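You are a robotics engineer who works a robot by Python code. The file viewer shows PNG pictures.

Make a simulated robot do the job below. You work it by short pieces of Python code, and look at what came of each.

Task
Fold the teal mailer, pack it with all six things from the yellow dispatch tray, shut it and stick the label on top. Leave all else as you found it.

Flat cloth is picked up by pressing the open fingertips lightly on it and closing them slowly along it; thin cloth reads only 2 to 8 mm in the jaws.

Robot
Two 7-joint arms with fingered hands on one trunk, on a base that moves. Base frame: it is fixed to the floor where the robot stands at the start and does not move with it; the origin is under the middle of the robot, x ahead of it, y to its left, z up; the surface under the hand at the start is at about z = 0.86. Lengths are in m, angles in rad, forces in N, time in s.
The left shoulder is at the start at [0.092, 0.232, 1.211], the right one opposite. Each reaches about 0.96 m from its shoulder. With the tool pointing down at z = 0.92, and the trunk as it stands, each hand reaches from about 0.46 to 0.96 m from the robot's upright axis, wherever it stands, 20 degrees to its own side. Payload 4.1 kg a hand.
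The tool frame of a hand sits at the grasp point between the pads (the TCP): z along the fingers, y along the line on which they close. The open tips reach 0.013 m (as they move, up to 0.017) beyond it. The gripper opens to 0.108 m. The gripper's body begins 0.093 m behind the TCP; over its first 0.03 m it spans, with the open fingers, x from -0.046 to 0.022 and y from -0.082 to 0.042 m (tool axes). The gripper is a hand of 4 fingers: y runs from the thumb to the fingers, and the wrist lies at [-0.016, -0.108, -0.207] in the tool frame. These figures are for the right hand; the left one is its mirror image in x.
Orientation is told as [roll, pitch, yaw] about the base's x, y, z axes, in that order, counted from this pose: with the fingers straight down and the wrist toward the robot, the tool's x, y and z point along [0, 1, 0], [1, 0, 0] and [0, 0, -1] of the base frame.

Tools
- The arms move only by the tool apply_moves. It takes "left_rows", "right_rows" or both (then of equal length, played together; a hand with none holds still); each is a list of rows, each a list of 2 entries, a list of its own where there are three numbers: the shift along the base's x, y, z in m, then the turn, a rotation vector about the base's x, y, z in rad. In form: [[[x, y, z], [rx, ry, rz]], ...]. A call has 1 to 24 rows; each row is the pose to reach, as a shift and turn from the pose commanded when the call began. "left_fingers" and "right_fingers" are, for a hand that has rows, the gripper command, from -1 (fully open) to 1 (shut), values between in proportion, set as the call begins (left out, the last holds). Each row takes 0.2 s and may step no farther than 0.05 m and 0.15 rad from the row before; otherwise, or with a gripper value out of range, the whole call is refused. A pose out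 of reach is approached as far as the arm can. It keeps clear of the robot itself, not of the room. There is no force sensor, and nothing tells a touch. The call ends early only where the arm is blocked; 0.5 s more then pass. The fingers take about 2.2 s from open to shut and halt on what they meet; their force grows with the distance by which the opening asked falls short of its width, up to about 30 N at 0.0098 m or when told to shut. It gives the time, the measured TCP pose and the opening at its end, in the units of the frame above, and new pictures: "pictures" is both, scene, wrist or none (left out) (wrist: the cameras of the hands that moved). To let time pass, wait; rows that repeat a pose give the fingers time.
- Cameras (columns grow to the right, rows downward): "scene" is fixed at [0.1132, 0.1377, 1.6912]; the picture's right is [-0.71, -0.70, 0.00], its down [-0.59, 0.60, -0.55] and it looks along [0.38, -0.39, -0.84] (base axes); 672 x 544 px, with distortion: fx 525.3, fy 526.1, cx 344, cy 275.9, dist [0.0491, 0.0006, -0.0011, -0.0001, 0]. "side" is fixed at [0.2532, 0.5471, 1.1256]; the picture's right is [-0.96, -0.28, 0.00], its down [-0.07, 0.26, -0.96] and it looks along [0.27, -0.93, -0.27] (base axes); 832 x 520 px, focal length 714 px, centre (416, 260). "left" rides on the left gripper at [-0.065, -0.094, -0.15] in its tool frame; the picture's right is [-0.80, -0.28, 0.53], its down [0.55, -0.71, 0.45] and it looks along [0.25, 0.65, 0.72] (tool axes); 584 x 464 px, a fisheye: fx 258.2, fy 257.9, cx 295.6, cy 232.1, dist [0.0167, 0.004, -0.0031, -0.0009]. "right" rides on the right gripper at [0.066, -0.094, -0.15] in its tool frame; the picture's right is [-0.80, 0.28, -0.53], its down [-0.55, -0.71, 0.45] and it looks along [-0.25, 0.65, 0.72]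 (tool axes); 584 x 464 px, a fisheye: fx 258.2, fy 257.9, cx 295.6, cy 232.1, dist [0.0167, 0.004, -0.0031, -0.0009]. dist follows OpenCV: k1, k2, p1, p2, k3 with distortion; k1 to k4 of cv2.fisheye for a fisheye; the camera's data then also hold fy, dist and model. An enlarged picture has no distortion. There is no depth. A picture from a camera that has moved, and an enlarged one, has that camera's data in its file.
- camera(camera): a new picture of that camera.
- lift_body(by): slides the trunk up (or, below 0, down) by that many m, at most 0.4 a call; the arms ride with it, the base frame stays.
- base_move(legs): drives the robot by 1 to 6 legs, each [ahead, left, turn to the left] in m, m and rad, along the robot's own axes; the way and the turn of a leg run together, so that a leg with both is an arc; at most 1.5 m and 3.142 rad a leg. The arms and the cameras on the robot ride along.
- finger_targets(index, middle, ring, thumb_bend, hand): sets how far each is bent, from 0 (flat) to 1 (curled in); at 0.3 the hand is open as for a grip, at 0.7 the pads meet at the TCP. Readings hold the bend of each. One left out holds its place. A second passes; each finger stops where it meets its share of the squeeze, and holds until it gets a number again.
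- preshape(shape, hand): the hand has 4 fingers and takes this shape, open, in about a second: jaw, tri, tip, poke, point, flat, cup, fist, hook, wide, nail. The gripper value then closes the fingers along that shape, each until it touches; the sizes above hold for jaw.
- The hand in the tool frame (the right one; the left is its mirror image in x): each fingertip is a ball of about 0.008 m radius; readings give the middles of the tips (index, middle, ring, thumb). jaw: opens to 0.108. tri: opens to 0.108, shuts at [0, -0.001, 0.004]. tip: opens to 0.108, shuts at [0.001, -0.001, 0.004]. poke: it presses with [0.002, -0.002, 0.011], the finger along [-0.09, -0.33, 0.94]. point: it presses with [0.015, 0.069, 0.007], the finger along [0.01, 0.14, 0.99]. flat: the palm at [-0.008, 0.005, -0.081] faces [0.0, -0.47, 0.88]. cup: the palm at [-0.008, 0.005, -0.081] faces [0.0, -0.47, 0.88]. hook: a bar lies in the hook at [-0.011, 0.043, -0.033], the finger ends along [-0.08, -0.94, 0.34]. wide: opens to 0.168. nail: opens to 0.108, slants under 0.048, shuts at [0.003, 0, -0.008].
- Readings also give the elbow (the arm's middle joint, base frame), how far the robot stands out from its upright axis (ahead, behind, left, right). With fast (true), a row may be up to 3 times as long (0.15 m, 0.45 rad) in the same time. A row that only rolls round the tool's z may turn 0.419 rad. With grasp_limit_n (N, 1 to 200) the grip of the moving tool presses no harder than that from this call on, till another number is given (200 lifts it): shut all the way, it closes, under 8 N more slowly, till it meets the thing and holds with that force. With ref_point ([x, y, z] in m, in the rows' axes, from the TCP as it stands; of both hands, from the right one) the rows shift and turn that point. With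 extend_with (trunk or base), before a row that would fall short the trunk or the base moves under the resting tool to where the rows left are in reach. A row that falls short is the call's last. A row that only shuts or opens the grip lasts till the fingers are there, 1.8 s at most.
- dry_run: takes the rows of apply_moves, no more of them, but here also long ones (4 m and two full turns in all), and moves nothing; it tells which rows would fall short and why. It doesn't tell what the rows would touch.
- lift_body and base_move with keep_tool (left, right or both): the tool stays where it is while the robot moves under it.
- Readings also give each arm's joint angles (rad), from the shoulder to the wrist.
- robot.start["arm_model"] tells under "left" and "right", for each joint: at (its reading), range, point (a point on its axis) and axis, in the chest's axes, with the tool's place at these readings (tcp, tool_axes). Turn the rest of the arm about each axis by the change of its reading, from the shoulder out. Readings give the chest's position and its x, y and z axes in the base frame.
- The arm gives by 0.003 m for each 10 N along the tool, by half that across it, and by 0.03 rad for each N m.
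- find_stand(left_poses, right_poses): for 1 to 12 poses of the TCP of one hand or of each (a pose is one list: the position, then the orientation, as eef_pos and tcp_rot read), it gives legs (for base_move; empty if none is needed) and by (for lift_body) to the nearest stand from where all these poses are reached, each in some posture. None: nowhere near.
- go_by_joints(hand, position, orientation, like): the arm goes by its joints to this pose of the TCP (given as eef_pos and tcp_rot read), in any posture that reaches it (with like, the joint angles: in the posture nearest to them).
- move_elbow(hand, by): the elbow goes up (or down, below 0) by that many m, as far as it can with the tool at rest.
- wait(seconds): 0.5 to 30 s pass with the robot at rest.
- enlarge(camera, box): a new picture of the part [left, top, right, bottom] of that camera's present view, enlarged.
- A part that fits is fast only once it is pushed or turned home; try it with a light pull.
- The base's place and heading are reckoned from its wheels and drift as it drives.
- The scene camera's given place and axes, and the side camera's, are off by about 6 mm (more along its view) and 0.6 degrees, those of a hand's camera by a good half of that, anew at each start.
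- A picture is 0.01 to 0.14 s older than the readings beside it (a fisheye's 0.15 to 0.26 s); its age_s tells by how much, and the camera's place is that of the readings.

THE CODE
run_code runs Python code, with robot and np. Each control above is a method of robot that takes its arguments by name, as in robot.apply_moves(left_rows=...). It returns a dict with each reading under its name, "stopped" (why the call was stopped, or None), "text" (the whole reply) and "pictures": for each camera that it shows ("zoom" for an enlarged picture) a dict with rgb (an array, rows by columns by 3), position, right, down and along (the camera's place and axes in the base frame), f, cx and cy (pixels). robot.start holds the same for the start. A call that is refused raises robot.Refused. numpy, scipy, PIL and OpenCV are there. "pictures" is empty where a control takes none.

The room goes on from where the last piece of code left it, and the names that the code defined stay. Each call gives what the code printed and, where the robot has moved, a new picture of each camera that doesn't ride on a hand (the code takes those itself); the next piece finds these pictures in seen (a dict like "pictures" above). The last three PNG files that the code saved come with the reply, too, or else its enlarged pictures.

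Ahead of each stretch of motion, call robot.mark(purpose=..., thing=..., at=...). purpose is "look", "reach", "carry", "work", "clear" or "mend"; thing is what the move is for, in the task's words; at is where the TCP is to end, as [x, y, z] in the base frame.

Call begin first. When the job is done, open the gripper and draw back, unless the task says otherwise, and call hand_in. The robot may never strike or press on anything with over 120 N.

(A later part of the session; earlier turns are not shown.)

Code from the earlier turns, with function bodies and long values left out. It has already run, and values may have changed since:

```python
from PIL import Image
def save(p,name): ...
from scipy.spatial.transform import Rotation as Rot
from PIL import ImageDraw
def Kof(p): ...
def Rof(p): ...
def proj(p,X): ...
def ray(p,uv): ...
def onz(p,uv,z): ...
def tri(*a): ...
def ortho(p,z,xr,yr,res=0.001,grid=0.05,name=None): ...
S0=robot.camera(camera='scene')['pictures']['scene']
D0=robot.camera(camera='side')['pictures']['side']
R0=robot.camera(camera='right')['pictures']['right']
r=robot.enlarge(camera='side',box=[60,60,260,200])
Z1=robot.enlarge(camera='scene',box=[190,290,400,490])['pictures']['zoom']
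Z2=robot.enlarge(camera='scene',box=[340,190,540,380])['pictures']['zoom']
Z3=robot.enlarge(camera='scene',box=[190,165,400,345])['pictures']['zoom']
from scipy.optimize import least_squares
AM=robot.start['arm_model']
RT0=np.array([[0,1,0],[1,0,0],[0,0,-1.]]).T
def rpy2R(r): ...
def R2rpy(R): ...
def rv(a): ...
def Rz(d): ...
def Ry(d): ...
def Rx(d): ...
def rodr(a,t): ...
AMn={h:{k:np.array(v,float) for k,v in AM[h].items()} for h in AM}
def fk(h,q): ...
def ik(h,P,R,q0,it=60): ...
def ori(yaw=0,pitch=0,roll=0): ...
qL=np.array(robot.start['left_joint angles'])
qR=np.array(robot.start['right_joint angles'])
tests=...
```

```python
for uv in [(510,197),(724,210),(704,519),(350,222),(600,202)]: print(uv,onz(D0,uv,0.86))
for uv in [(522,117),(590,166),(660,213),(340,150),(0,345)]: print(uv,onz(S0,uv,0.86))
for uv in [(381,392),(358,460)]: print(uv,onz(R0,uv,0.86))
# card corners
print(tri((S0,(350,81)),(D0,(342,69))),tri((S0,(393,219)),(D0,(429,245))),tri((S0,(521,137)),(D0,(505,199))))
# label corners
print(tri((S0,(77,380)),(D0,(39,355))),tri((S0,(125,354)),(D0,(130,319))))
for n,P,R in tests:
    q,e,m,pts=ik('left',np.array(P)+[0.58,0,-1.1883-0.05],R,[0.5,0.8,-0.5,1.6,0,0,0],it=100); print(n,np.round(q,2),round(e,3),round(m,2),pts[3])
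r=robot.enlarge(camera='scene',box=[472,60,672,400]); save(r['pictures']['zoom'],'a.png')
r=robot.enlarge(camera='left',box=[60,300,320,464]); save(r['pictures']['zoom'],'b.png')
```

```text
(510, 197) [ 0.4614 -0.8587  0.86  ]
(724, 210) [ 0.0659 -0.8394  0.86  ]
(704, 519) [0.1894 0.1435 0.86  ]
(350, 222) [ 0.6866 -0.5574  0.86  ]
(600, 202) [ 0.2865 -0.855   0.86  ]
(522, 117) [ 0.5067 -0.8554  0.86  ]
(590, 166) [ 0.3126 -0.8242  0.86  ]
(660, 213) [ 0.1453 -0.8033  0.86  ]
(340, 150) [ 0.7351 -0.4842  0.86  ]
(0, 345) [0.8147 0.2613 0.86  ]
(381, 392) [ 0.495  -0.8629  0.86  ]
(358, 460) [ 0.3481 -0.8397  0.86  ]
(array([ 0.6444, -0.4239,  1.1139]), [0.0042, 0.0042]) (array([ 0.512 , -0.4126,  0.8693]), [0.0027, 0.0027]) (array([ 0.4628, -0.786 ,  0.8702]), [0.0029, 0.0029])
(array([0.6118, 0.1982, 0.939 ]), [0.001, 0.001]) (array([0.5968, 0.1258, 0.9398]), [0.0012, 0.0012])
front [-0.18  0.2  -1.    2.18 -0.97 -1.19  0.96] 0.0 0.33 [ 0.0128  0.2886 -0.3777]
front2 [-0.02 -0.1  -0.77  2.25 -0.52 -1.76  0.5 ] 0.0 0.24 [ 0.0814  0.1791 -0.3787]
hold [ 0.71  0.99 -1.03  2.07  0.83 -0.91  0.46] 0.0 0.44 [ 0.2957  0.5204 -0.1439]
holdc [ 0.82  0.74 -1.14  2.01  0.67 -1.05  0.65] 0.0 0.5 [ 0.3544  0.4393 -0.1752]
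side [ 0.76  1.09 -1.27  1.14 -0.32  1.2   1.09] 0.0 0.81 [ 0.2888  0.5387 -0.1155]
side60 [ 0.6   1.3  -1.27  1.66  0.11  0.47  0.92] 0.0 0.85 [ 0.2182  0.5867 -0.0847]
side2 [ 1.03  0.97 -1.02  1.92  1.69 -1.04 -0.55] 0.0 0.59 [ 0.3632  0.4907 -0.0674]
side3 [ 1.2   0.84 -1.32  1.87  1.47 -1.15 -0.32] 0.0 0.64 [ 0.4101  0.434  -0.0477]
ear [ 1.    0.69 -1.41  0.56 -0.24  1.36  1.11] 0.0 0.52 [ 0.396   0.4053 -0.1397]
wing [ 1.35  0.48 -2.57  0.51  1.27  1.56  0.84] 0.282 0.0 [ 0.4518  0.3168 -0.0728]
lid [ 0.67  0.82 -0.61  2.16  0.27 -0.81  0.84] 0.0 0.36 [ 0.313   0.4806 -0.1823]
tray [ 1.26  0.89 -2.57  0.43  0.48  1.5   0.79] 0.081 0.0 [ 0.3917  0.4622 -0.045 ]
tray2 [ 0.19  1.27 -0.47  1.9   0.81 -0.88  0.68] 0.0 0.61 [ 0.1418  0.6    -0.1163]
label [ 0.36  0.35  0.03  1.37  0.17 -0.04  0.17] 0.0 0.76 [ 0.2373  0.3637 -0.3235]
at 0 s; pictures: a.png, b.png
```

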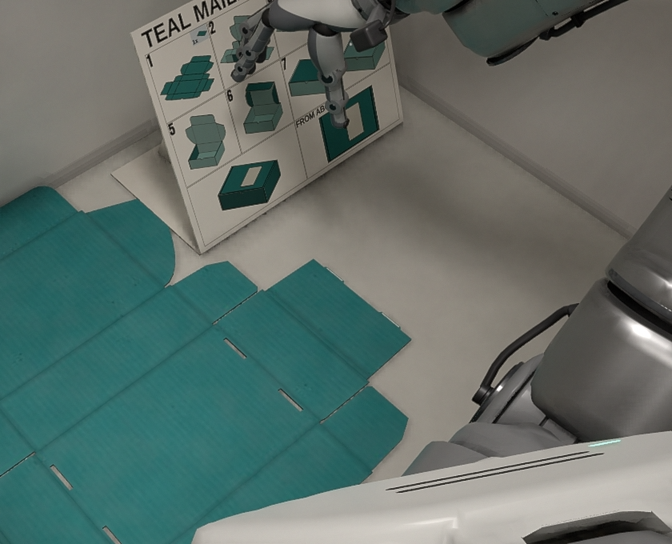

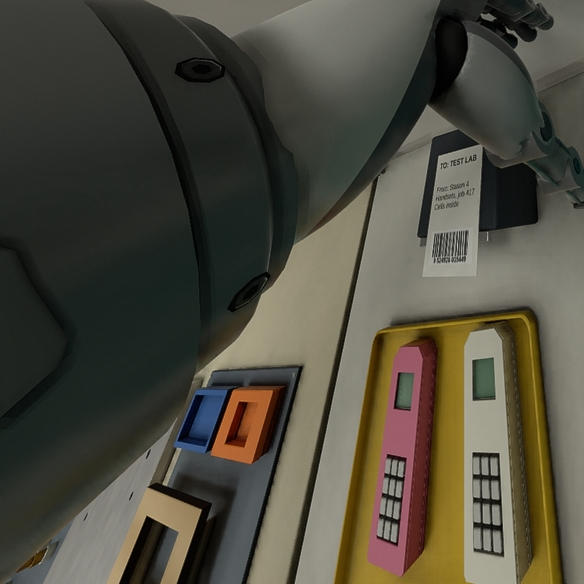

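```python
ST=dict(robot.start); CMD={}
def meas(h): return np.array(ST[h+'_eef_pos'],float), rpy2R(ST[h+'_tcp_rot'])
def upd(r,sync=()):
    for k,v in r.items():
        if k not in('pictures','text'): ST[k]=v
    for h in sync: CMD[h]=meas(h)
    if r.get('stopped'): print('STOPPED:',r['stopped'])
    return r
def tips(h):
    p,R=meas(h); return p+np.array(ST[h+'_fingertips'])@R.T
def show(hs=('left','right')):
    for h in hs:
        print(h,'pos',ST[h+'_eef_pos'],'rot',np.round(np.degrees(ST[h+'_tcp_rot']),1),'open',ST[h+'_opening'],ST[h+'_shape'],ST[h+'_bend'],'q',ST[h+'_joint angles'],'elbow',ST[h+'_elbow'])
        if h in CMD: print('   err mm',np.round((meas(h)[0]-CMD[h][0])*1000,1),'deg',np.round(np.degrees(Rot.from_matrix(meas(h)[1]@CMD[h][1].T).as_rotvec()),1))
robot.mark(purpose='reach',thing='teal mailer',at=[0.18,-0.56,1.08])
r=upd(robot.base_move(legs=[[-0.25,-0.015,-0.105]]),('left','right'))
print(r['text'])
```

```text
time_s: 2.5
left_eef_pos: [0.4192, -0.1213, 1.0204]
left_tcp_rot: [0.002, 0.003, -0.107]
left_opening: 0.1074
left_shape: jaw
left_bend: [0.3, 0.3, 0.3, 0.3]
left_fingertips: [[-0.0099, 0.0607, 0.0044], [0.01, 0.0625, 0.0046], [0.028, 0.0622, -0.0001], [0.0069, -0.0614, 0.002]]
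left_joint angles: [1.655, 0.557, -1.335, 1.431, -2.032, 1.342, -1.859]
left_elbow: [0.2451, 0.231, 1.2688]
right_eef_pos: [0.1754, -0.5519, 1.0793]
right_tcp_rot: [0.0, 0.002, -0.107]
right_opening: 0.1077
right_shape: jaw
right_bend: [0.3, 0.3, 0.3, 0.3]
right_fingertips: [[0.0094, 0.0612, 0.0038], [-0.0091, 0.062, 0.0033], [-0.0272, 0.0617, 0.0001], [-0.0076, -0.0613, 0.0019]]
right_joint angles: [-0.037, 2.553, -0.663, 2.197, 0.578, 0.096, 1.703]
right_elbow: [-0.1979, -0.4781, 1.4921]
trunk travel left (down, up): [-0.695, 0.245]
robot x, y, heading: [-0.2456, -0.0016, -0.101]
stands out: [0.76, 0.289, 0.351, 0.574]
chest position: [-0.2454, -0.0037, 1.1889]
chest axes: [[0.9944, -0.106, -0.0041], [0.106, 0.9944, 0.0017], [0.0039, -0.0021, 1.0]]
at 2 s; pictures: scene, side
```

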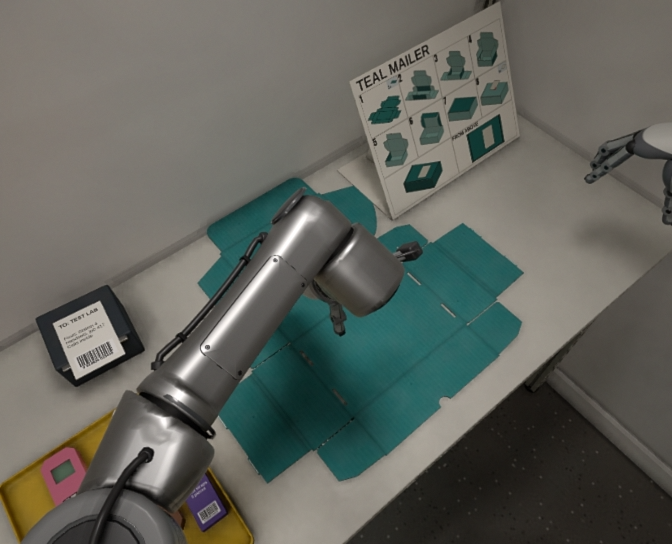

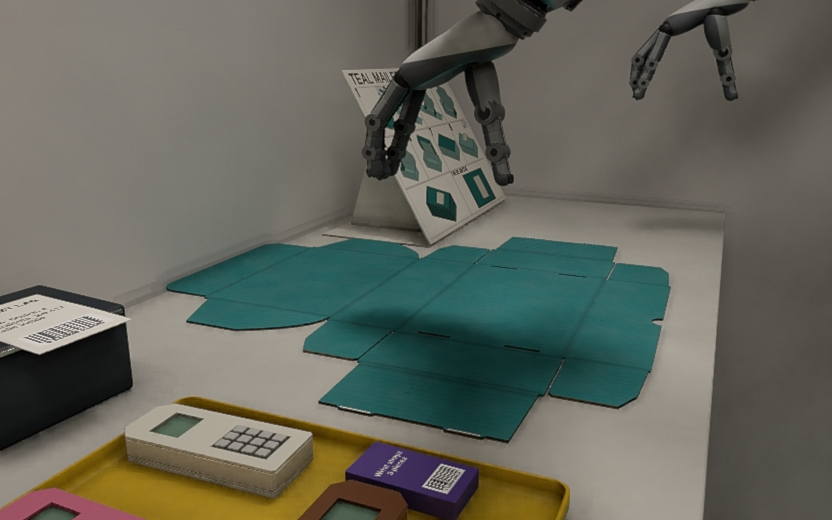

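```python
r=robot.enlarge(camera='scene',box=[400,20,520,120]); save(r['pictures']['zoom'],'a.png')
robot.mark(purpose='reach',thing='teal mailer',at=ST['left_eef_pos'])
r=upd(robot.preshape(shape='nail',hand='left')); print(r['text'])
r=robot.enlarge(camera='side',box=[345,70,535,195]); save(r['pictures']['zoom'],'b.png'); ZN=r['pictures']['zoom']
print(proj(ZN,tips('left')))
r=robot.camera(camera='left'); L1=r['pictures']['left']; save(L1,'c.png'); print(proj(L1,tips('left')))
```

```text
time_s: 3.4
left_eef_pos: [0.4173, -0.122, 1.0218]
left_tcp_rot: [0.002, 0.001, -0.107]
left_opening: 0.1007
left_shape: nail
left_bend: [0.31, 0.9, 0.93, 0.31]
left_fingertips: [[0.0002, 0.0611, 0.0027], [0.0101, -0.0027, -0.0447], [0.0266, -0.0078, -0.0553], [0.0069, -0.0614, 0.002]]
left_joint angles: [1.655, 0.557, -1.335, 1.433, -2.032, 1.342, -1.857]
left_elbow: [0.2451, 0.231, 1.2688]
right_eef_pos: [0.1759, -0.5504, 1.0781]
right_tcp_rot: [0.0, 0.002, -0.107]
right_opening: 0.1077
right_shape: jaw
right_bend: [0.3, 0.3, 0.3, 0.3]
right_fingertips: [[0.0094, 0.0612, 0.0038], [-0.0091, 0.062, 0.0033], [-0.0272, 0.0617, 0.0001], [-0.0076, -0.0613, 0.0019]]
right_joint angles: [-0.033, 2.553, -0.665, 2.199, 0.578, 0.096, 1.702]
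right_elbow: [-0.2003, -0.4798, 1.4962]
trunk travel left (down, up): [-0.695, 0.245]
robot x, y, heading: [-0.2455, -0.0016, -0.101]
stands out: [0.747, 0.289, 0.351, 0.574]
chest position: [-0.2459, -0.0037, 1.1889]
chest axes: [[0.9944, -0.1059, -0.0036], [0.1059, 0.9944, 0.0017], [0.0034, -0.0021, 1.0]]
[[192.3835 415.3239]
 [430.0584 226.9964]
 [426.5999 184.5778]
 [680.2708 446.6919]]
[[278.5348 227.0064]
 [246.0447 272.9953]
 [215.9363 287.0482]
 [317.5069 367.1486]]
at 4 s; pictures: scene, side, a.png, b.png, c.png
```

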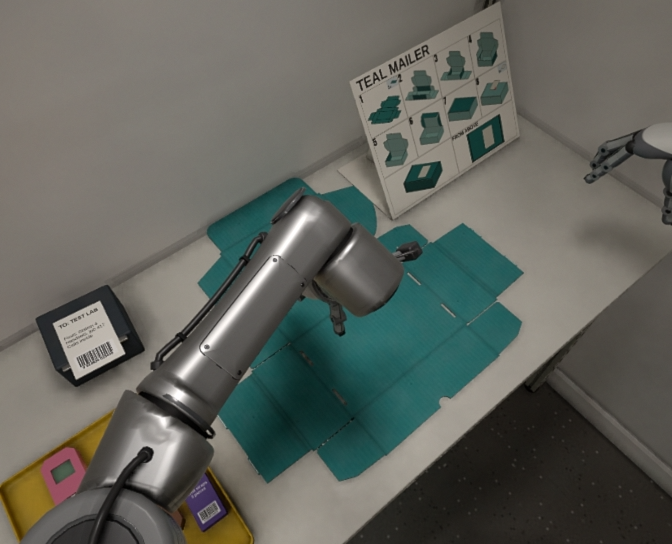

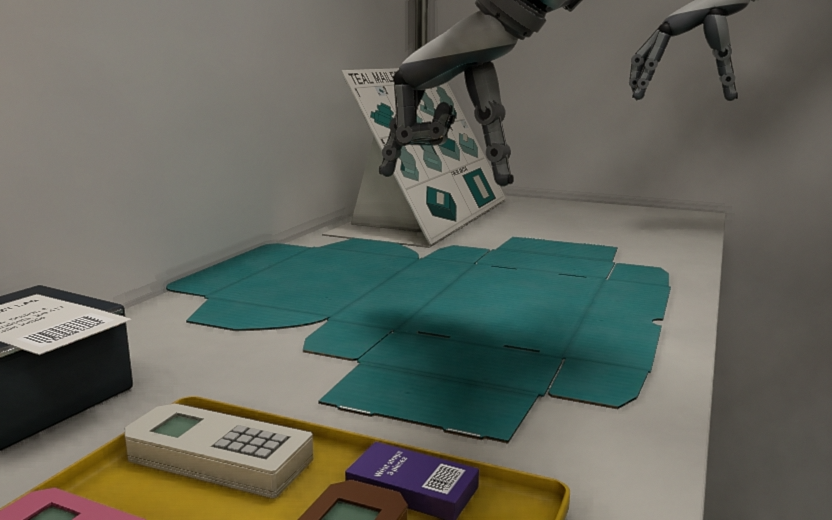

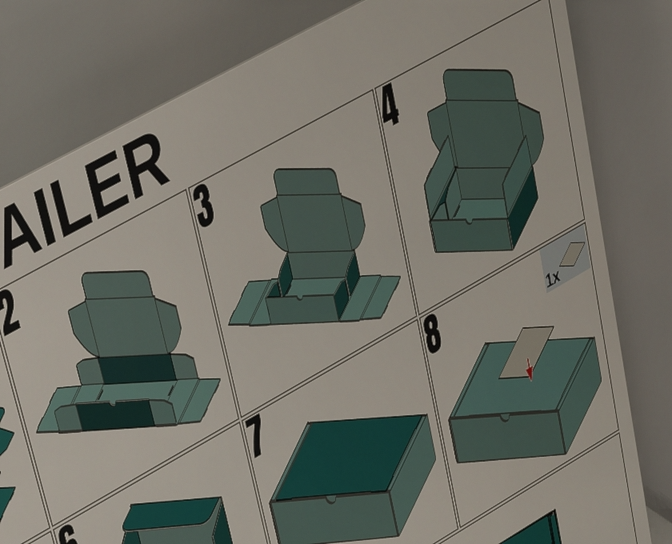

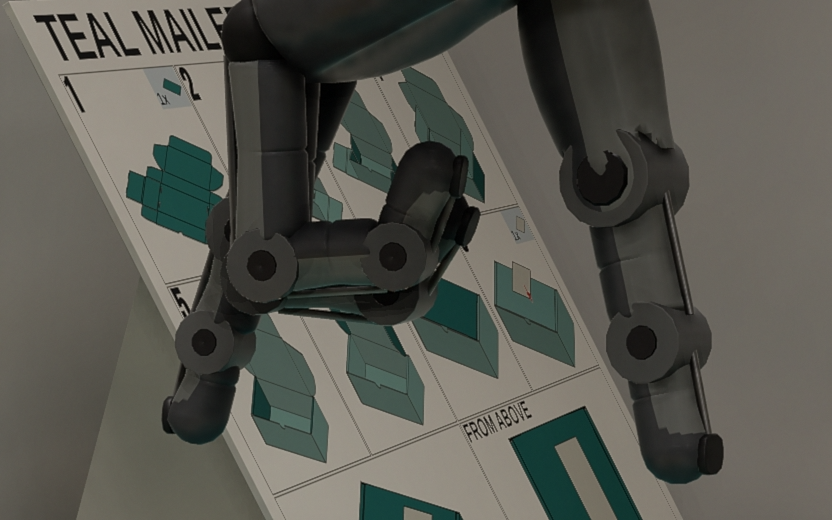

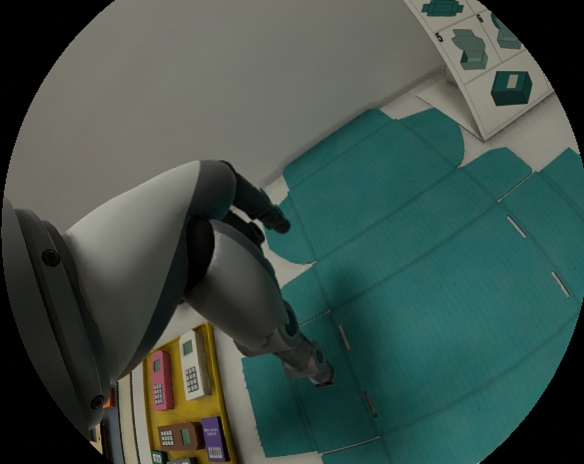

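```python
def zoom(cam,box,name=None):
    p=robot.enlarge(camera=cam,box=[int(b) for b in box])['pictures']['zoom']
    if name: save(p,name)
    return p
ZT=zoom('left',[135,345,245,464],'a.png'); print({k:v for k,v in ZT.items() if k!='rgb'})
ZB=zoom('left',[300,130,584,464],'b.png')
R1=robot.camera(camera='right')['pictures']['right']; save(R1,'c.png')
S1=seen['scene'];D1=seen['side']
```

```text
{'position': array([ 0.3177, -0.178 ,  1.1722]), 'right': array([-0.3664, -0.7625, -0.5332]), 'down': array([-0.645 ,  0.6212, -0.445 ]), 'along': array([ 0.6706,  0.181 , -0.7195]), 'f': 559.9, 'cx': 644.6, 'cy': -264.8, 'age_s': 0.244}
at 8 s; pictures: a.png, b.png, c.png
```

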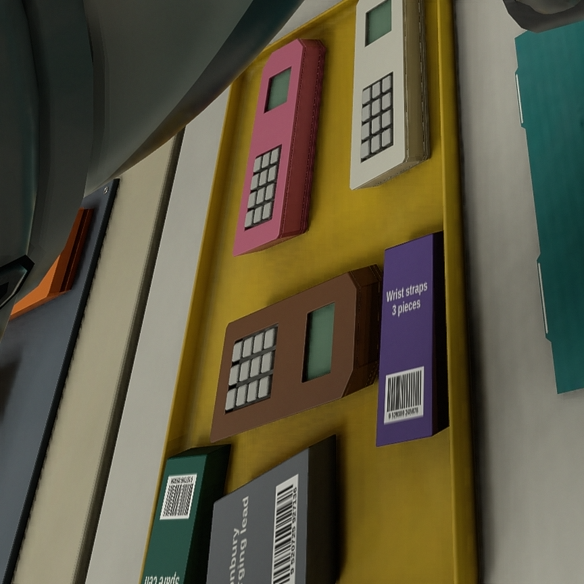

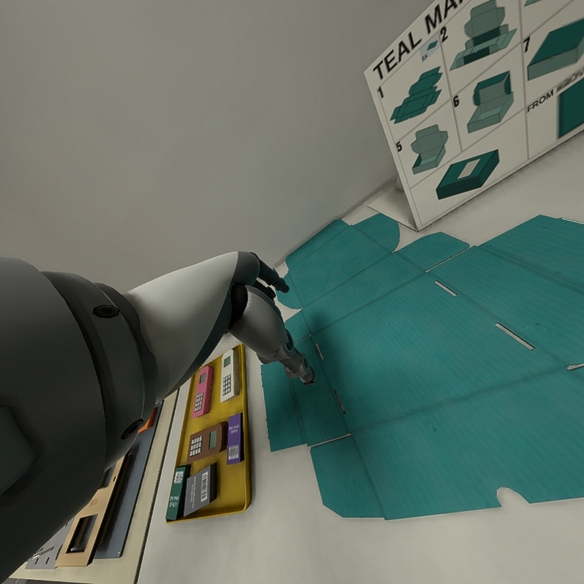

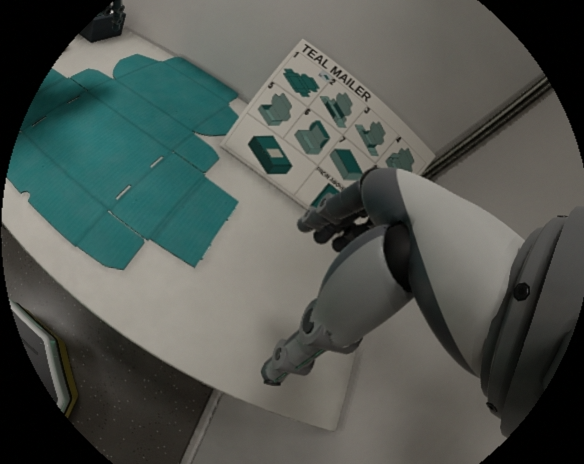

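```python
from scipy.ndimage import map_coordinates, gaussian_filter
G=dict(U=0.085,V=0.1333,H=0.077,EV=0.131,OW=0.079,SP=0.0062,IW=0.076,LL=0.1635,LV=0.1225,TF=0.0715)
def HT(p,axis,deg):
    R=rv(np.array(axis,float)*np.radians(deg)); T=np.eye(4);T[:3,:3]=R;T[:3,3]=np.array(p)-R@np.array(p); return T
def polys():
    g=G;U,V,H,EV=g['U'],g['V'],g['H'],g['EV'];P={}
    P['base']=[(-U,-V),(-U,V),(U,V),(U,-V)]
    P['F']=[(-U,-EV),(-U-H,-EV),(-U-H,EV),(-U,EV)];P['B']=[(U,-EV),(U+H,-EV),(U+H,EV),(U,EV)]
    ear=[(0.0873,EV),(0.0876,0.2067),(0.092,0.2103),(0.1443,0.2102),(0.1563,0.1856),(0.1603,EV)]
    a=V+g['OW'];b=a+g['SP'];c=b+g['IW']
    for s,n in((1,'L'),(-1,'R')):
        P['eF'+n]=[(-u,s*v) for u,v in ear];P['eB'+n]=[(u,s*v) for u,v in ear]
        P['o'+n]=[(-U,s*V),(-U,s*a),(U,s*a),(U,s*V)]
        P['s'+n]=[(-0.0815,s*a),(-0.0815,s*b),(0.0815,s*b),(0.0815,s*a)]
        P['i'+n]=[(u,s*v) for u,v in[(-0.0815,b),(-0.0782,c),(-0.061,c),(-0.059,c+.003),(-0.030,c+.003),(-0.028,c),(0.028,c),(0.030,c+.003),(0.059,c+.003),(0.061,c),(0.0782,c),(0.0815,b)]]
        P['w'+n]=[(u,s*v) for u,v in[(0.3186,g['LV']),(0.2944,0.1908),(0.2325,0.1905),(0.2115,0.1795),(0.1939,0.167),(0.181,0.156),(0.171,0.145),(0.166,0.134),(0.1638,g['LV'])]]
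    l0=U+H;l1=l0+g['LL'];l2=l1+g['TF']
    P['lid']=[(l0,-g['LV']),(l1,-g['LV']),(l1,g['LV']),(l0,g['LV'])]
    P['T']=[(l1,0.117),(l2-0.022,0.117),(l2-0.0065,0.1105),(l2,0.095),(l2,-0.095),(l2-0.0065,-0.1105),(l2-0.022,-0.117),(l1,-0.117)]
    return P
def frames(A):
    g=G;U,V,H,EV=g['U'],g['V'],g['H'],g['EV'];T={'base':np.eye(4)};a=lambda k:A.get(k,0)
    T['F']=HT([-U,0,0],[0,1,0],a('F'));T['B']=HT([U,0,0],[0,-1,0],a('B'))
    T['lid']=T['B']@HT([U+H,0,0],[0,-1,0],a('lid'));T['T']=T['lid']@HT([U+H+g['LL'],0,0],[0,-1,0],a('T'))
    for s,n in((1,'L'),(-1,'R')):
        ax=[s,0,0]
        T['eF'+n]=T['F']@HT([0,s*EV,0],ax,a('eF'+n));T['eB'+n]=T['B']@HT([0,s*EV,0],ax,a('eB'+n))
        T['o'+n]=HT([0,s*V,0],ax,a('o'+n));T['s'+n]=T['o'+n]@HT([0,s*(V+g['OW']),0],ax,a('s'+n))
        T['i'+n]=T['s'+n]@HT([0,s*(V+g['OW']+g['SP']),0],ax,a('i'+n))
        T['w'+n]=T['lid']@HT([0,s*g['LV'],0],ax,a('w'+n))
    return T
BOX=np.array([0.3641,-0.2066,0.863,-5.85])
def b2w(p,B=None):
    B=BOX if B is None else B; return np.array(p,float)@Rz(B[3]).T+B[:3]
def w2b(p,B=None):
    B=BOX if B is None else B; return (np.array(p,float)-B[:3])@Rz(B[3])
def panels(A,B=None):
    T=frames(A);return {k:b2w(np.c_[np.array(p),np.zeros(len(p))]@T[k][:3,:3].T+T[k][:3,3],B) for k,p in polys().items()}
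CC={'scene':np.zeros(6),'side':np.zeros(6),'left':np.zeros(6),'right':np.zeros(6)}
def cor(p,cam,c=None):
    c=CC[cam] if c is None else c; R=Rof(p); u_,s_,vt=np.linalg.svd(R);R=u_@vt; q=dict(p)
    q['position']=np.array(p['position'])+c[:3]@R; R2=rv(c[3:]).T@R
    q['right'],q['down'],q['along']=R2; return q
def outline_pts(step=0.008):
    P=polys();out=[]
    ed={'eFL':[2,3,4],'eFR':[2,3,4],'eBL':[2,3,4],'eBR':[2,3,4],'F':[1],'iL':[0,1,5,9,10],'iR':[0,1,5,9,10],'wL':[0,1],'wR':[0,1],'T':[0,3,6]}
    for k,es in ed.items():
        p=np.array(P[k]);c=p.mean(0)
        for e in es:
            a,b=p[e],p[(e+1)%len(p)];L=np.linalg.norm(b-a);n=np.array([b[1]-a[1],a[0]-b[0]])/L
            if n@(a-c)<0:n=-n
            for s in np.arange(0.004,L-0.003,step):
                x=a+(b-a)*s/L
                if k=='F' and abs(x[1])<0.014: continue
                out.append(np.r_[x,0,n,0])
    return np.array(out)
def tealmap(p):
    im=p['rgb'].astype(float); return gaussian_filter((im[...,1]-im[...,0])/(im.sum(2)/3+25),0.6)
def find_edges(p,X,N,rad):
    t=tealmap(p);h,w=t.shape;a=proj(p,X);tan=np.cross(N,[0,0,1.]);b=proj(p,X+0.001*tan)-a;b/=np.linalg.norm(b,axis=1)[:,None]+1e-12
    n=np.c_[b[:,1],-b[:,0]];n*=np.sign(((proj(p,X+0.001*N)-a)*n).sum(1))[:,None]
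    s=np.arange(-rad,rad+0.01,0.25);res=[]
    for i in range(len(X)):
        if not(rad+2<a[i,0]<w-rad-2 and rad+2<a[i,1]<h-rad-2):continue
        v=map_coordinates(t,[a[i,1]+s*n[i,1],a[i,0]+s*n[i,0]],order=1)
        if v[0]<0.35 or v[-1]>0.12:continue
        k=np.argmax(v<0.5*(v[0]+v[-1])); 
        if k==0: continue
        f=(v[k-1]-0.5*(v[0]+v[-1]))/(v[k-1]-v[k]);res.append((i,*(a[i]+n[i]*(s[k-1]+0.25*f)),*n[i]))
    return np.array(res)
OP=outline_pts()
obs=[('scene',S0,7),('scene',Z1,16),('scene',Z2,16),('scene',Z3,16),('side',D0,9),('left',L1,9),('left',ZB,9),('right',R1,9)]
tipobs=[('side',ZN,tips('left')[0],(198,414)),('side',ZN,tips('left')[3],(674,450))]
for it in range(3):
    E=[find_edges(cor(p,c),b2w(OP[:,:3]),OP[:,3:]@Rz(BOX[3]).T,rad) for c,p,rad in obs]
    def resid(x,split=False):
        B=x[:4];cc=dict(zip(CC,x[4:28].reshape(4,6)));r=[]
        sc=np.array([x[28],x[29],1])
        for (c,p,rad),e in zip(obs,E):
            a=proj(cor(p,c,cc[c]),b2w(OP[e[:,0].astype(int),:3]*sc,B)); r.append(((a-e[:,1:3])*e[:,3:5]).sum(1)/(0.07*rad)/2)
        for c,p,X,uv in tipobs: r.append((proj(cor(p,c,cc[c]),X)[0]-uv)/5)
        for c in CC: r.append(cc[c]/(np.array([.006,.006,.008,.01,.01,.01])*(1 if c in('scene','side') else 0.55)))
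        return r if split else np.concatenate(r)
    x0=np.r_[BOX,np.concatenate(list(CC.values())),1,1]
    s=least_squares(resid,x0,loss='soft_l1',x_scale=np.r_[.001,.001,.001,.1,np.full(26,.001)]);BOX=s.x[:4].copy();CC=dict(zip(CC,s.x[4:28].reshape(4,6).copy()))
    print(BOX,s.x[28:],[(len(r),round(float(np.median(np.abs(r))),2)) for r in resid(s.x,True)])
print(CC); print(np.sqrt(np.diag(np.linalg.inv(s.jac.T@s.jac)))[:4])
def overlay(p,cam,A,name,B=None,hands=(),scale=1,only=None):
    q=cor(p,cam);I=Image.fromarray(p['rgb']);I=I.resize((I.width*scale,I.height*scale),Image.BICUBIC);D=ImageDraw.Draw(I,'RGBA')
    for k,P in panels(A,B).items():
        if only and k not in only: continue
        for i in range(len(P)):
            uv=(proj(q,np.linspace(P[i],P[(i+1)%len(P)],8))+0.5)*scale;D.line([tuple(a) for a in uv],fill=(255,60,60,170))
    for h in hands:
        for a in (proj(q,tips(h))+0.5)*scale: D.ellipse([a[0]-2,a[1]-2,a[0]+2,a[1]+2],fill=(255,255,0,255))
    I.save(name)
overlay(D1,'side',{},'a.png',hands=('left','right'),scale=2);overlay(L1,'left',{},'b.png',hands=('left',),scale=2);overlay(R1,'right',{},'c.png',hands=('right',),scale=2)
```

```text
[ 0.3576 -0.2081  0.8642 -6.6236] [0.9955 0.9974] [(189, 0.25), (62, 0.16), (66, 0.37), (80, 0.3), (199, 0.17), (117, 0.21), (128, 0.15), (158, 0.14), (2, 0.91), (2, 0.28), (6, 0.42), (6, 0.4), (6, 1.41), (6, 0.45)]
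[ 0.3576 -0.2073  0.864  -6.6265] [0.9972 0.9967] [(190, 0.26), (62, 0.15), (65, 0.38), (80, 0.31), (197, 0.16), (110, 0.23), (151, 0.15), (160, 0.12), (2, 0.76), (2, 0.31), (6, 0.32), (6, 0.42), (6, 0.92), (6, 0.38)]
[ 0.3576 -0.2073  0.8641 -6.6237] [0.9972 0.9967] [(190, 0.26), (62, 0.15), (65, 0.38), (80, 0.31), (197, 0.16), (108, 0.21), (152, 0.15), (160, 0.13), (2, 0.76), (2, 0.31), (6, 0.32), (6, 0.42), (6, 0.93), (6, 0.39)]
{'scene': array([-0.0005, -0.0013, -0.0021, -0.0038,  0.0077,  0.011 ]), 'side': array([-0.0023, -0.0022, -0.005 , -0.0042,  0.0046, -0.0041]), 'left': array([-0.0025, -0.0024,  0.0075, -0.0071,  0.006 ,  0.0001]), 'right': array([ 0.001 , -0.0014, -0.0014,  0.0019, -0.0036, -0.0035])}
[0.0012 0.0027 0.0014 0.2143]
at 8 s; pictures: a.png, b.png, c.png
```

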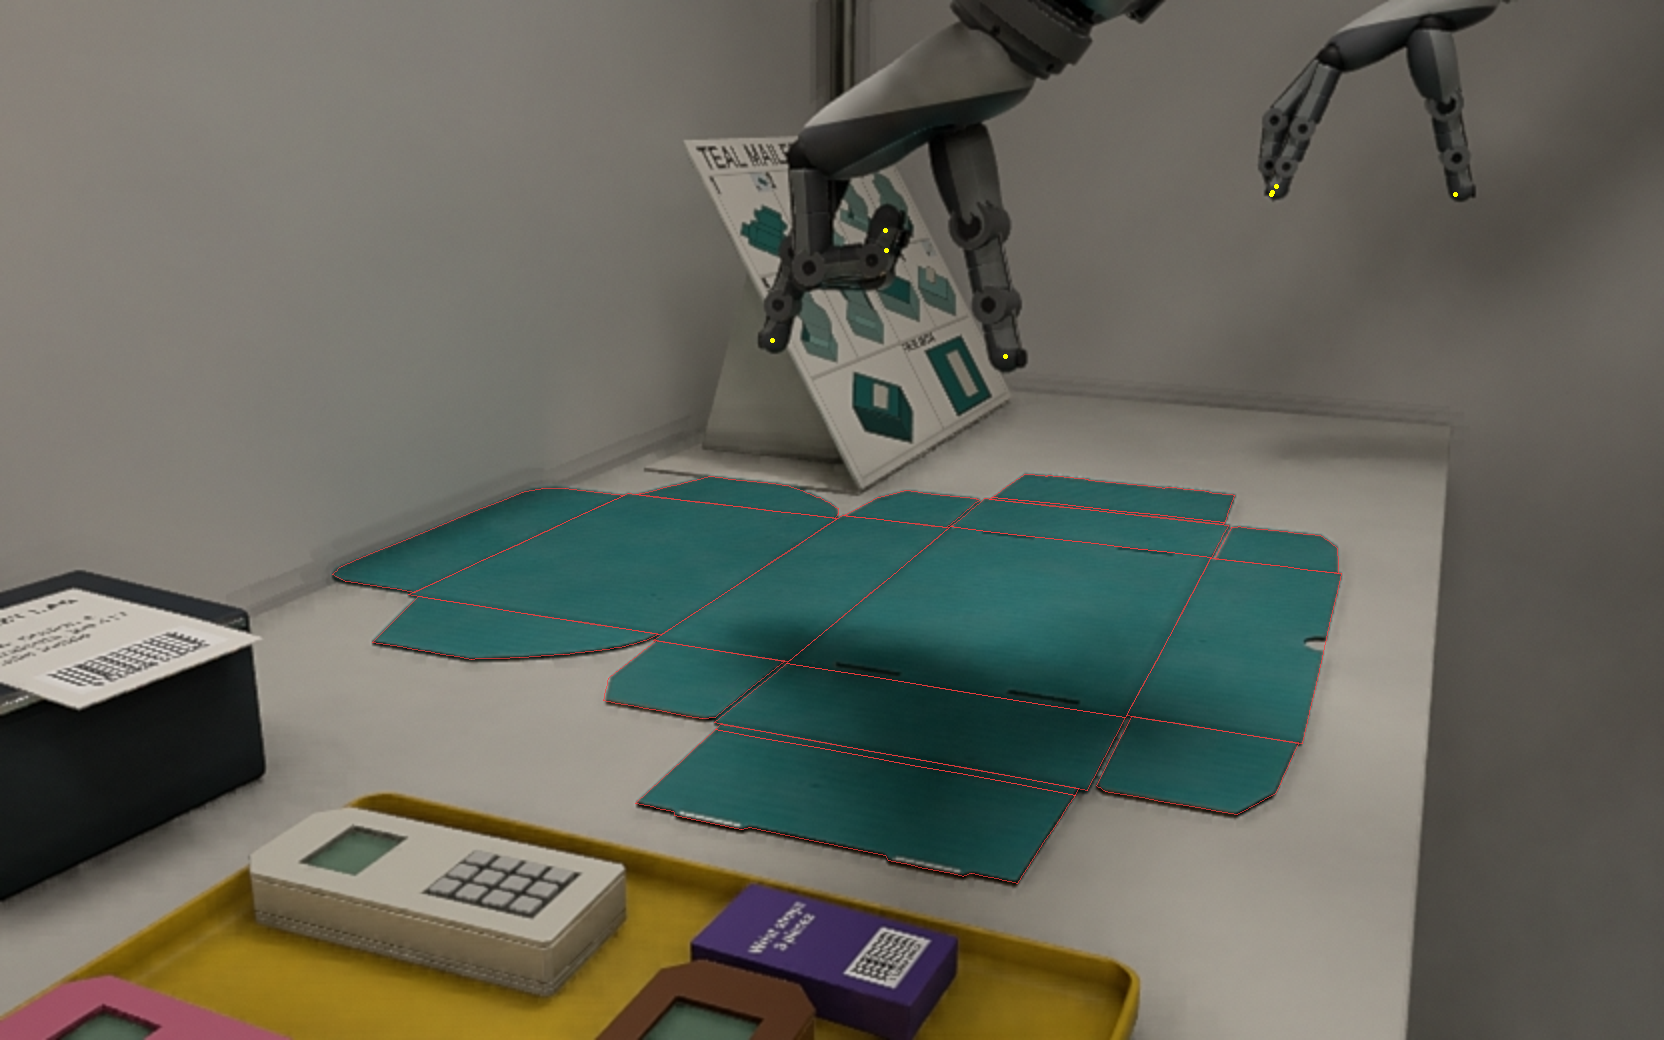

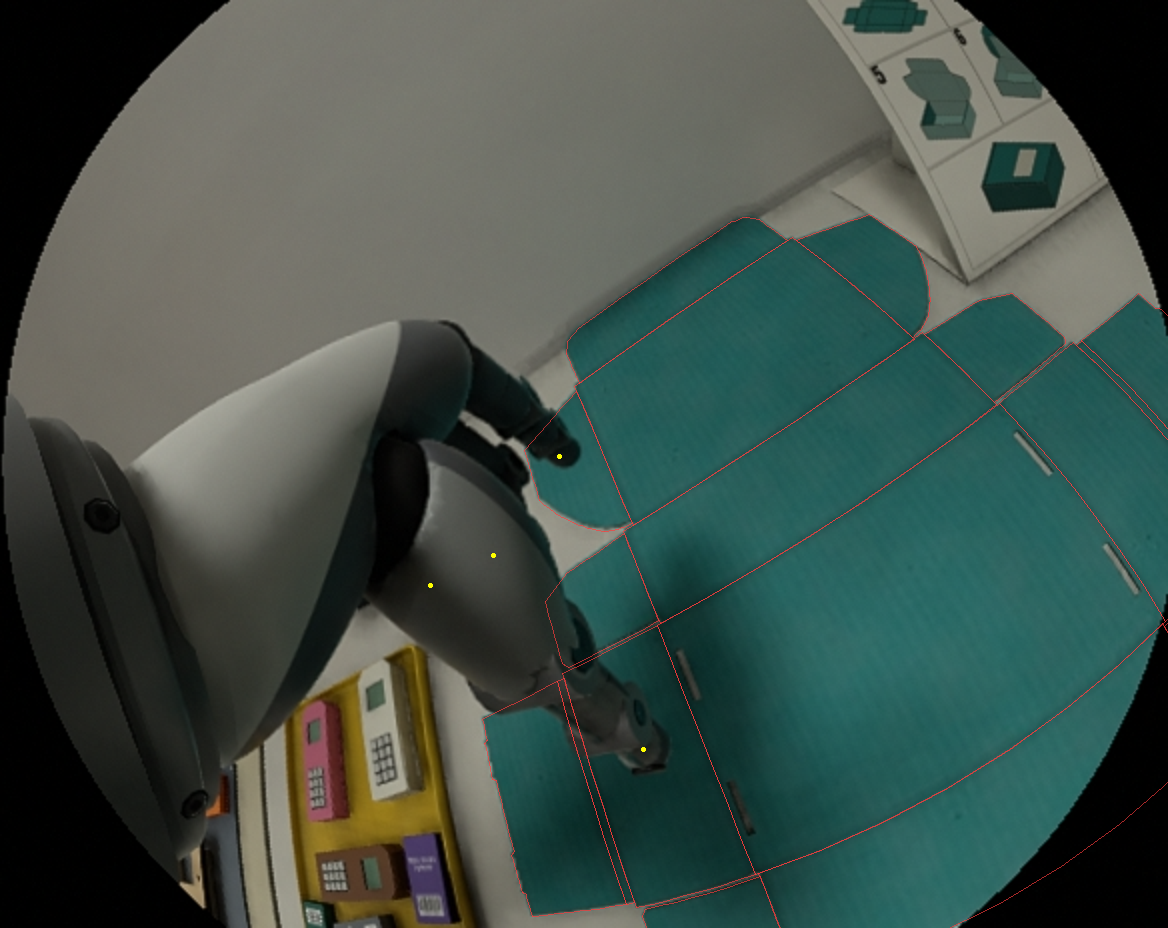

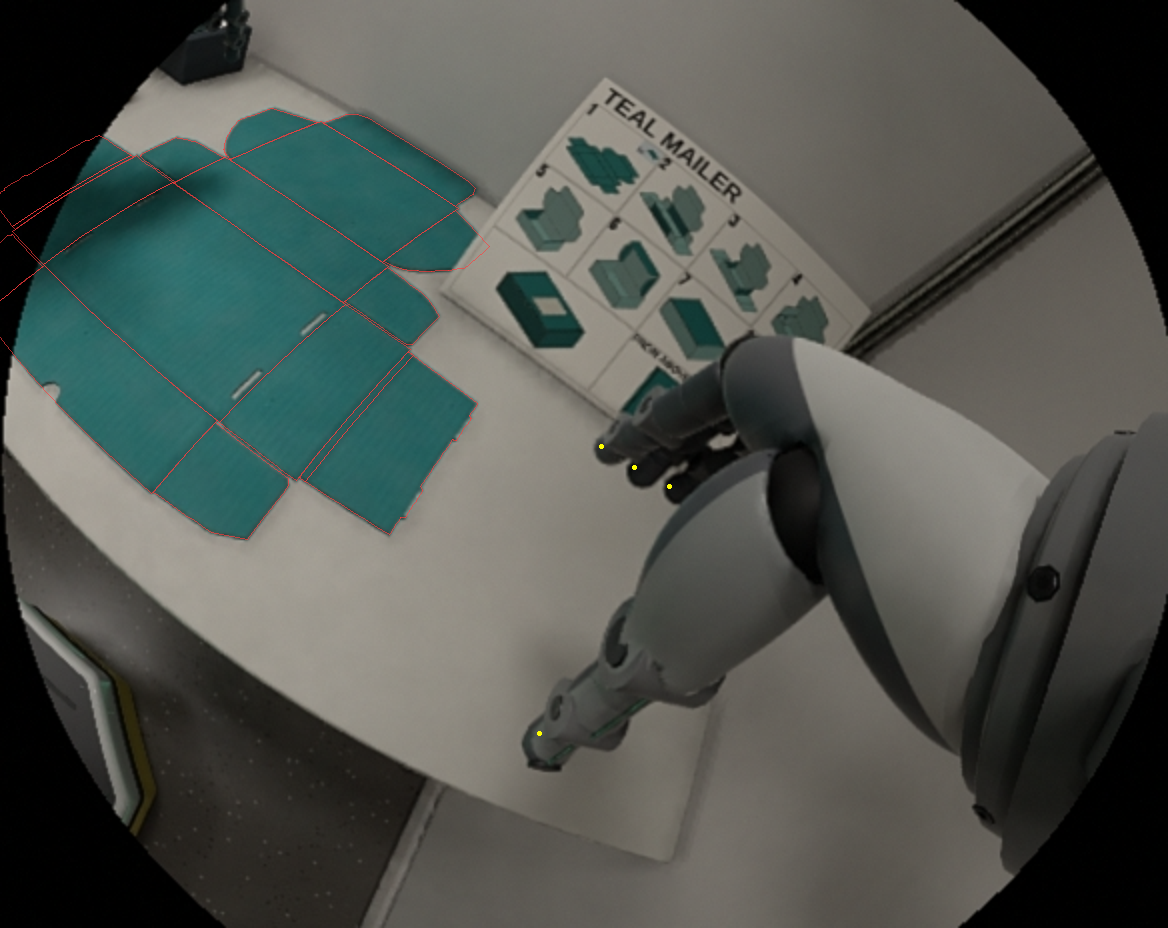

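```python
tl,tr=tips('left'),tips('right')
tipobs2=[('left',L1,tl[0],(282,225),2),('left',L1,tl[3],(322,372.5),3),('right',R1,tr[0],(303.5,224),2),('right',R1,tr[1],(320,235.5),2),('right',R1,tr[2],(338,244.5),2),('right',R1,tr[3],(272,372),3),('side',ZN,tl[0],(198,414),4),('side',ZN,tl[3],(674,450),4)]
def resid(x,split=False):
    B=x[:4];cc=dict(zip(CC,x[4:28].reshape(4,6)));r=[];sc=np.array([x[28],x[29],1])
    for (c,p,rad),e in zip(obs,E):
        a=proj(cor(p,c,cc[c]),b2w(OP[e[:,0].astype(int),:3]*sc,B)); r.append(((a-e[:,1:3])*e[:,3:5]).sum(1)/(0.07*rad)/3)
    for c,p,X,uv,sg in tipobs2: r.append((proj(cor(p,c,cc[c]),X)[0]-uv)/sg)
    for c in CC: r.append(cc[c]/(np.array([.006,.006,.008,.01,.01,.01])*(1 if c in('scene','side') else 0.55)))
    return r if split else np.concatenate(r)
s=least_squares(resid,np.r_[BOX,np.concatenate(list(CC.values())),1,1],loss='soft_l1',x_scale=np.r_[.001,.001,.001,.1,np.full(26,.001)]);BOX=s.x[:4].copy();CC=dict(zip(CC,s.x[4:28].reshape(4,6).copy()))
print(BOX,s.x[28:],CC,[np.round(r,1) for r in resid(s.x,True)[8:16]])
BOX0=BOX.copy()
def chest(): return np.array(ST['chest position']),np.array(ST['chest axes']).T
def ikw(h,P,R,q0=None,it=100):
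    c,A=chest(); q0=ST[h+'_joint angles'] if q0 is None else q0
    q,e,m,pts=ik(h,A.T@(P-c),A.T@R,q0,it); return q,e,m,pts@A.T+c
def fkw(h,q):
    c,A=chest();p,R,pts,ax=fk(h,q);return A@p+c,A@R,pts@A.T+c
print(fkw('left',ST['left_joint angles'])[0],ST['left_eef_pos'],fkw('right',ST['right_joint angles'])[0],ST['right_eef_pos'])
def bori(yaw=0,pitch=0,roll=0): return ori(yaw+BOX[3],pitch,roll)
print('robot in box',w2b(ST['chest position']))
print('table edge',w2b(onz(cor(D1,'side'),(704,519),0.861)),w2b(onz(cor(D1,'side'),(724,215),0.861)))
for yaw in (-15,-30):
  for pit in (-15,-30):
    q,e,m,pts=ikw('left',b2w([-0.19,0.09,0.01]),bori(yaw,pit),[0.2,0.8,-1,2.1,0,-1,0.8]);print(yaw,pit,q,round(e,3),round(m,2),w2b(pts[3]),w2b(pts[5]))
qLt,e,m,pts=ikw('left',b2w([-0.19,0.09,0.12]),bori(-20,-20),[0.2,0.8,-1,2.1,0,-1,0.8]);print(qLt,e,m)
for t in np.linspace(0,1,9):
    p,R,pts=fkw('left',np.array(ST['left_joint angles'])*(1-t)+t*qLt);print(w2b(p),w2b(pts[3]))
for q0 in (None,[0.7,0.9,1,2,-0.8,1,-0.5],[0.7,0.9,-1,2,0.8,-1,0.5],[0.7,0.9,-1,2,-0.8,-1,0.5]):
    q,e,m,pts=ikw('right',b2w([0.01,-0.075,0.05]),bori(55,0),q0);print('R',q,round(e,3),round(m,2),w2b(pts[3]))
```

```text
[ 0.3576 -0.2051  0.8648 -6.4961] [0.9939 0.9935] {'scene': array([-0.0006, -0.    , -0.0008, -0.0039,  0.0062,  0.0092]), 'side': array([-0.0008, -0.0023, -0.0052, -0.0043,  0.0025, -0.0049]), 'left': array([-0.0036, -0.001 ,  0.0078, -0.0079,  0.0038, -0.0011]), 'right': array([-0.0013, -0.0026, -0.0001,  0.004 , -0.005 , -0.0037])} [array([-0.4,  0.5]), array([ 0.4, -0. ]), array([-0.2,  0.3]), array([-0.1, -0.1]), array([-0.4,  0.2]), array([ 0.4, -0.8]), array([-1.7, -0. ]), array([ 0.4, -0.4])]
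[ 0.415  -0.1189  1.0249] [0.4173, -0.122, 1.0218] [ 0.173  -0.5478  1.0834] [0.1759, -0.5504, 1.0781]
robot in box [-0.6224  0.1318  0.3241]
table edge [-0.2098  0.3291 -0.0038] [-0.2221 -0.6129 -0.0038]
-15 -15 [ 0.1231 -0.0487 -0.9939  2.2383 -0.5203 -1.6164  0.5608] 0.0 0.27 [-0.4954  0.3275 -0.0522] [-0.3385  0.1466  0.182 ]
-15 -30 [ 0.0396  0.0943 -1.0925  2.2148 -0.7439 -1.2912  0.7424] 0.0 0.3 [-0.5286  0.3817 -0.0587] [-0.3763  0.1567  0.1352]
-30 -15 [ 0.3142  0.2157 -1.0506  2.3437 -0.1844 -1.5687  0.6644] 0.0 0.17 [-0.42    0.4226 -0.0322] [-0.3188  0.1831  0.182 ]
-30 -30 [ 0.1685  0.3014 -1.1051  2.3134 -0.4592 -1.1931  0.7289] 0.0 0.2 [-0.4773  0.4585 -0.0419] [-0.3526  0.2027  0.1352]
[ 0.3044 -0.1842 -0.9265  2.4009 -0.4792 -1.8515  0.3753] 5.693354735327448e-16 0.11233395870522855
[0.0473 0.0921 0.1601] [-0.161   0.4226  0.4044]
[-0.0854 -0.0605  0.1222] [-0.155   0.4089  0.3307]
[-0.2131 -0.1521  0.1871] [-0.1631  0.395   0.257 ]
[-0.2683 -0.1675  0.3034] [-0.1851  0.38    0.1864]
[-0.2388 -0.1219  0.392 ] [-0.2196  0.3635  0.1222]
[-0.1675 -0.0489  0.3997] [-0.2647  0.3448  0.067 ]
[-0.1158  0.0187  0.3272] [-0.3177  0.3235  0.0229]
[-0.1228  0.0643  0.2172] [-0.3756  0.2996 -0.0085]
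[-0.19  0.09  0.12] [-0.4351  0.2731 -0.0268]
R [-1.1519  2.5656  0.5798  1.7734  0.7091  0.2153  1.1213] 0.165 0.0 [-0.3263 -0.346   0.4977]
R [ 0.8915  1.0374 -0.8262  1.52   -1.5568  1.0093 -3.002 ] 0.201 0.0 [-0.29   -0.3807  0.2396]
R [ 0.9198  1.1138 -0.9548  1.9561  1.353  -0.9294  0.035 ] 0.0 0.56 [-0.3005 -0.3957  0.2605]
R [ 0.9474  1.1287 -0.997   1.9575  1.3624 -0.9006  0.0423] 0.0 0.56 [-0.2993 -0.3968  0.2693]
at 8 s; pictures: none, as the robot has not moved
```

```python
def gojoint(h,P,R,like):
    r=robot.go_by_joints(hand=h,position=[float(a) for a in P],orientation=[float(a) for a in R2rpy(R)],like=[float(a) for a in like]); upd(r); CMD[h]=(np.array(P,float),R.copy()); 
    if r.get('stopped'): CMD[h]=meas(h)
    return r
def seg(a,b,step=0.035,astep=0.13,n=None):
    (p0,R0_),(p1,R1_)=a,b; w=Rot.from_matrix(R1_@R0_.T).as_rotvec()
    n=n or max(1,int(np.ceil(max(np.linalg.norm(p1-p0)/step,np.linalg.norm(w)/astep)-1e-6)))
    return [(p0+(p1-p0)*k/n,rv(w*k/n)@R0_) for k in range(1,n+1)]
def path(h,wps,start=None):
    cur=CMD[h] if start is None else start;out=[]
    for w in wps:
        nxt=(np.array(w[0],float),cur[1] if w[1] is None else w[1]); out+=seg(cur,nxt,*(w[2:])); cur=nxt
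    return out
def rows(h,poses):
    p0,R0_=CMD[h]; return [[[float(a) for a in p-p0],[float(a) for a in Rot.from_matrix(R@R0_.T).as_rotvec()]] for p,R in poses]
def play(left=None,right=None,lf=None,rf=None,pics=None,**kw):
    P={h:list(p) for h,p in(('left',left),('right',right)) if p};n=max(len(p) for p in P.values())
    for h in P: P[h]+=[P[h][-1]]*(n-len(P[h]))
    r=None
    for i in range(0,n,24):
        a=dict(kw)
        for h in P: a[h+'_rows']=rows(h,P[h][i:i+24])
        if lf is not None and i==0:a['left_fingers']=float(lf)
        if rf is not None and i==0:a['right_fingers']=float(rf)
        if pics and i+24>=n:a['pictures']=pics
        r=upd(robot.apply_moves(**a))
        if r.get('stopped'):
            print(r['text'][:600])
            for h in P: CMD[h]=meas(h)
            return r
        for h in P: CMD[h]=P[h][i:i+24][-1]
    return r
def dry(left=None,right=None):
    a={}
    P={h:list(p) for h,p in(('left',left),('right',right)) if p};n=max(len(p) for p in P.values())
    idx=np.unique(np.linspace(0,n-1,min(n,24)).round().astype(int))
    for h in P: P[h]+=[P[h][-1]]*(n-len(P[h])); a[h+'_rows']=rows(h,[P[h][i] for i in idx])
    print(robot.dry_run(**a)['text'])
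Pl=b2w([-0.185,0.09,0.09]);Rl=bori(-15,-25)
ql=ikw('left',Pl,Rl,qLt)[0]
robot.mark(purpose='reach',thing='front wall of the teal mailer',at=list(Pl))
r=gojoint('left',Pl,Rl,ql);print(r['time_s'])
Pr=b2w([0.01,-0.07,0.05]);Rr=bori(55,-1)
qr=ikw('right',Pr,Rr,[0.92,1.11,-0.95,1.95,1.35,-0.93,0.03])[0]
for t in np.linspace(0,1,7):
    p,R,pts=fkw('right',np.array(ST['right_joint angles'])*(1-t)+t*qr);print(w2b(p),w2b(pts[3]))
show()
```

```text
12.1
[-0.1454 -0.3634  0.2165] [-0.5226 -0.3366  0.6289]
[-0.1135 -0.3982  0.2058] [-0.5455 -0.403   0.5673]
[-0.0822 -0.4058  0.1717] [-0.5409 -0.4517  0.4915]
[-0.0476 -0.3748  0.1252] [-0.5081 -0.4777  0.4127]
[-0.0136 -0.3022  0.082 ] [-0.4512 -0.4775  0.3419]
[ 0.0093 -0.1955  0.0552] [-0.3784 -0.4498  0.2881]
[ 0.01 -0.07  0.05] [-0.301  -0.3955  0.2567]
left pos [0.1851, -0.0964, 0.9536] rot [ -0.2 -24.9 -21.7] open 0.1006 nail [0.31, 0.93, 0.95, 0.31] q [1.098, 0.442, -1.634, 2.48, -0.089, -1.963, 1.724] elbow [0.2087, 0.259, 1.0407]
   err mm [ 1.1 -1.7 -1.2] deg [-0.1  0.1 -0.3]
right pos [0.176, -0.5504, 1.078] rot [ 0.   0.1 -6.1] open 0.1077 jaw [0.3, 0.3, 0.3, 0.3] q [-0.038, 2.548, -0.663, 2.192, 0.555, 0.098, 1.724] elbow [-0.198, -0.4783, 1.495]
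   err mm [ 0.6  1.5 -1.3] deg [0. 0. 0.]
at 12 s; pictures: scene, side
```

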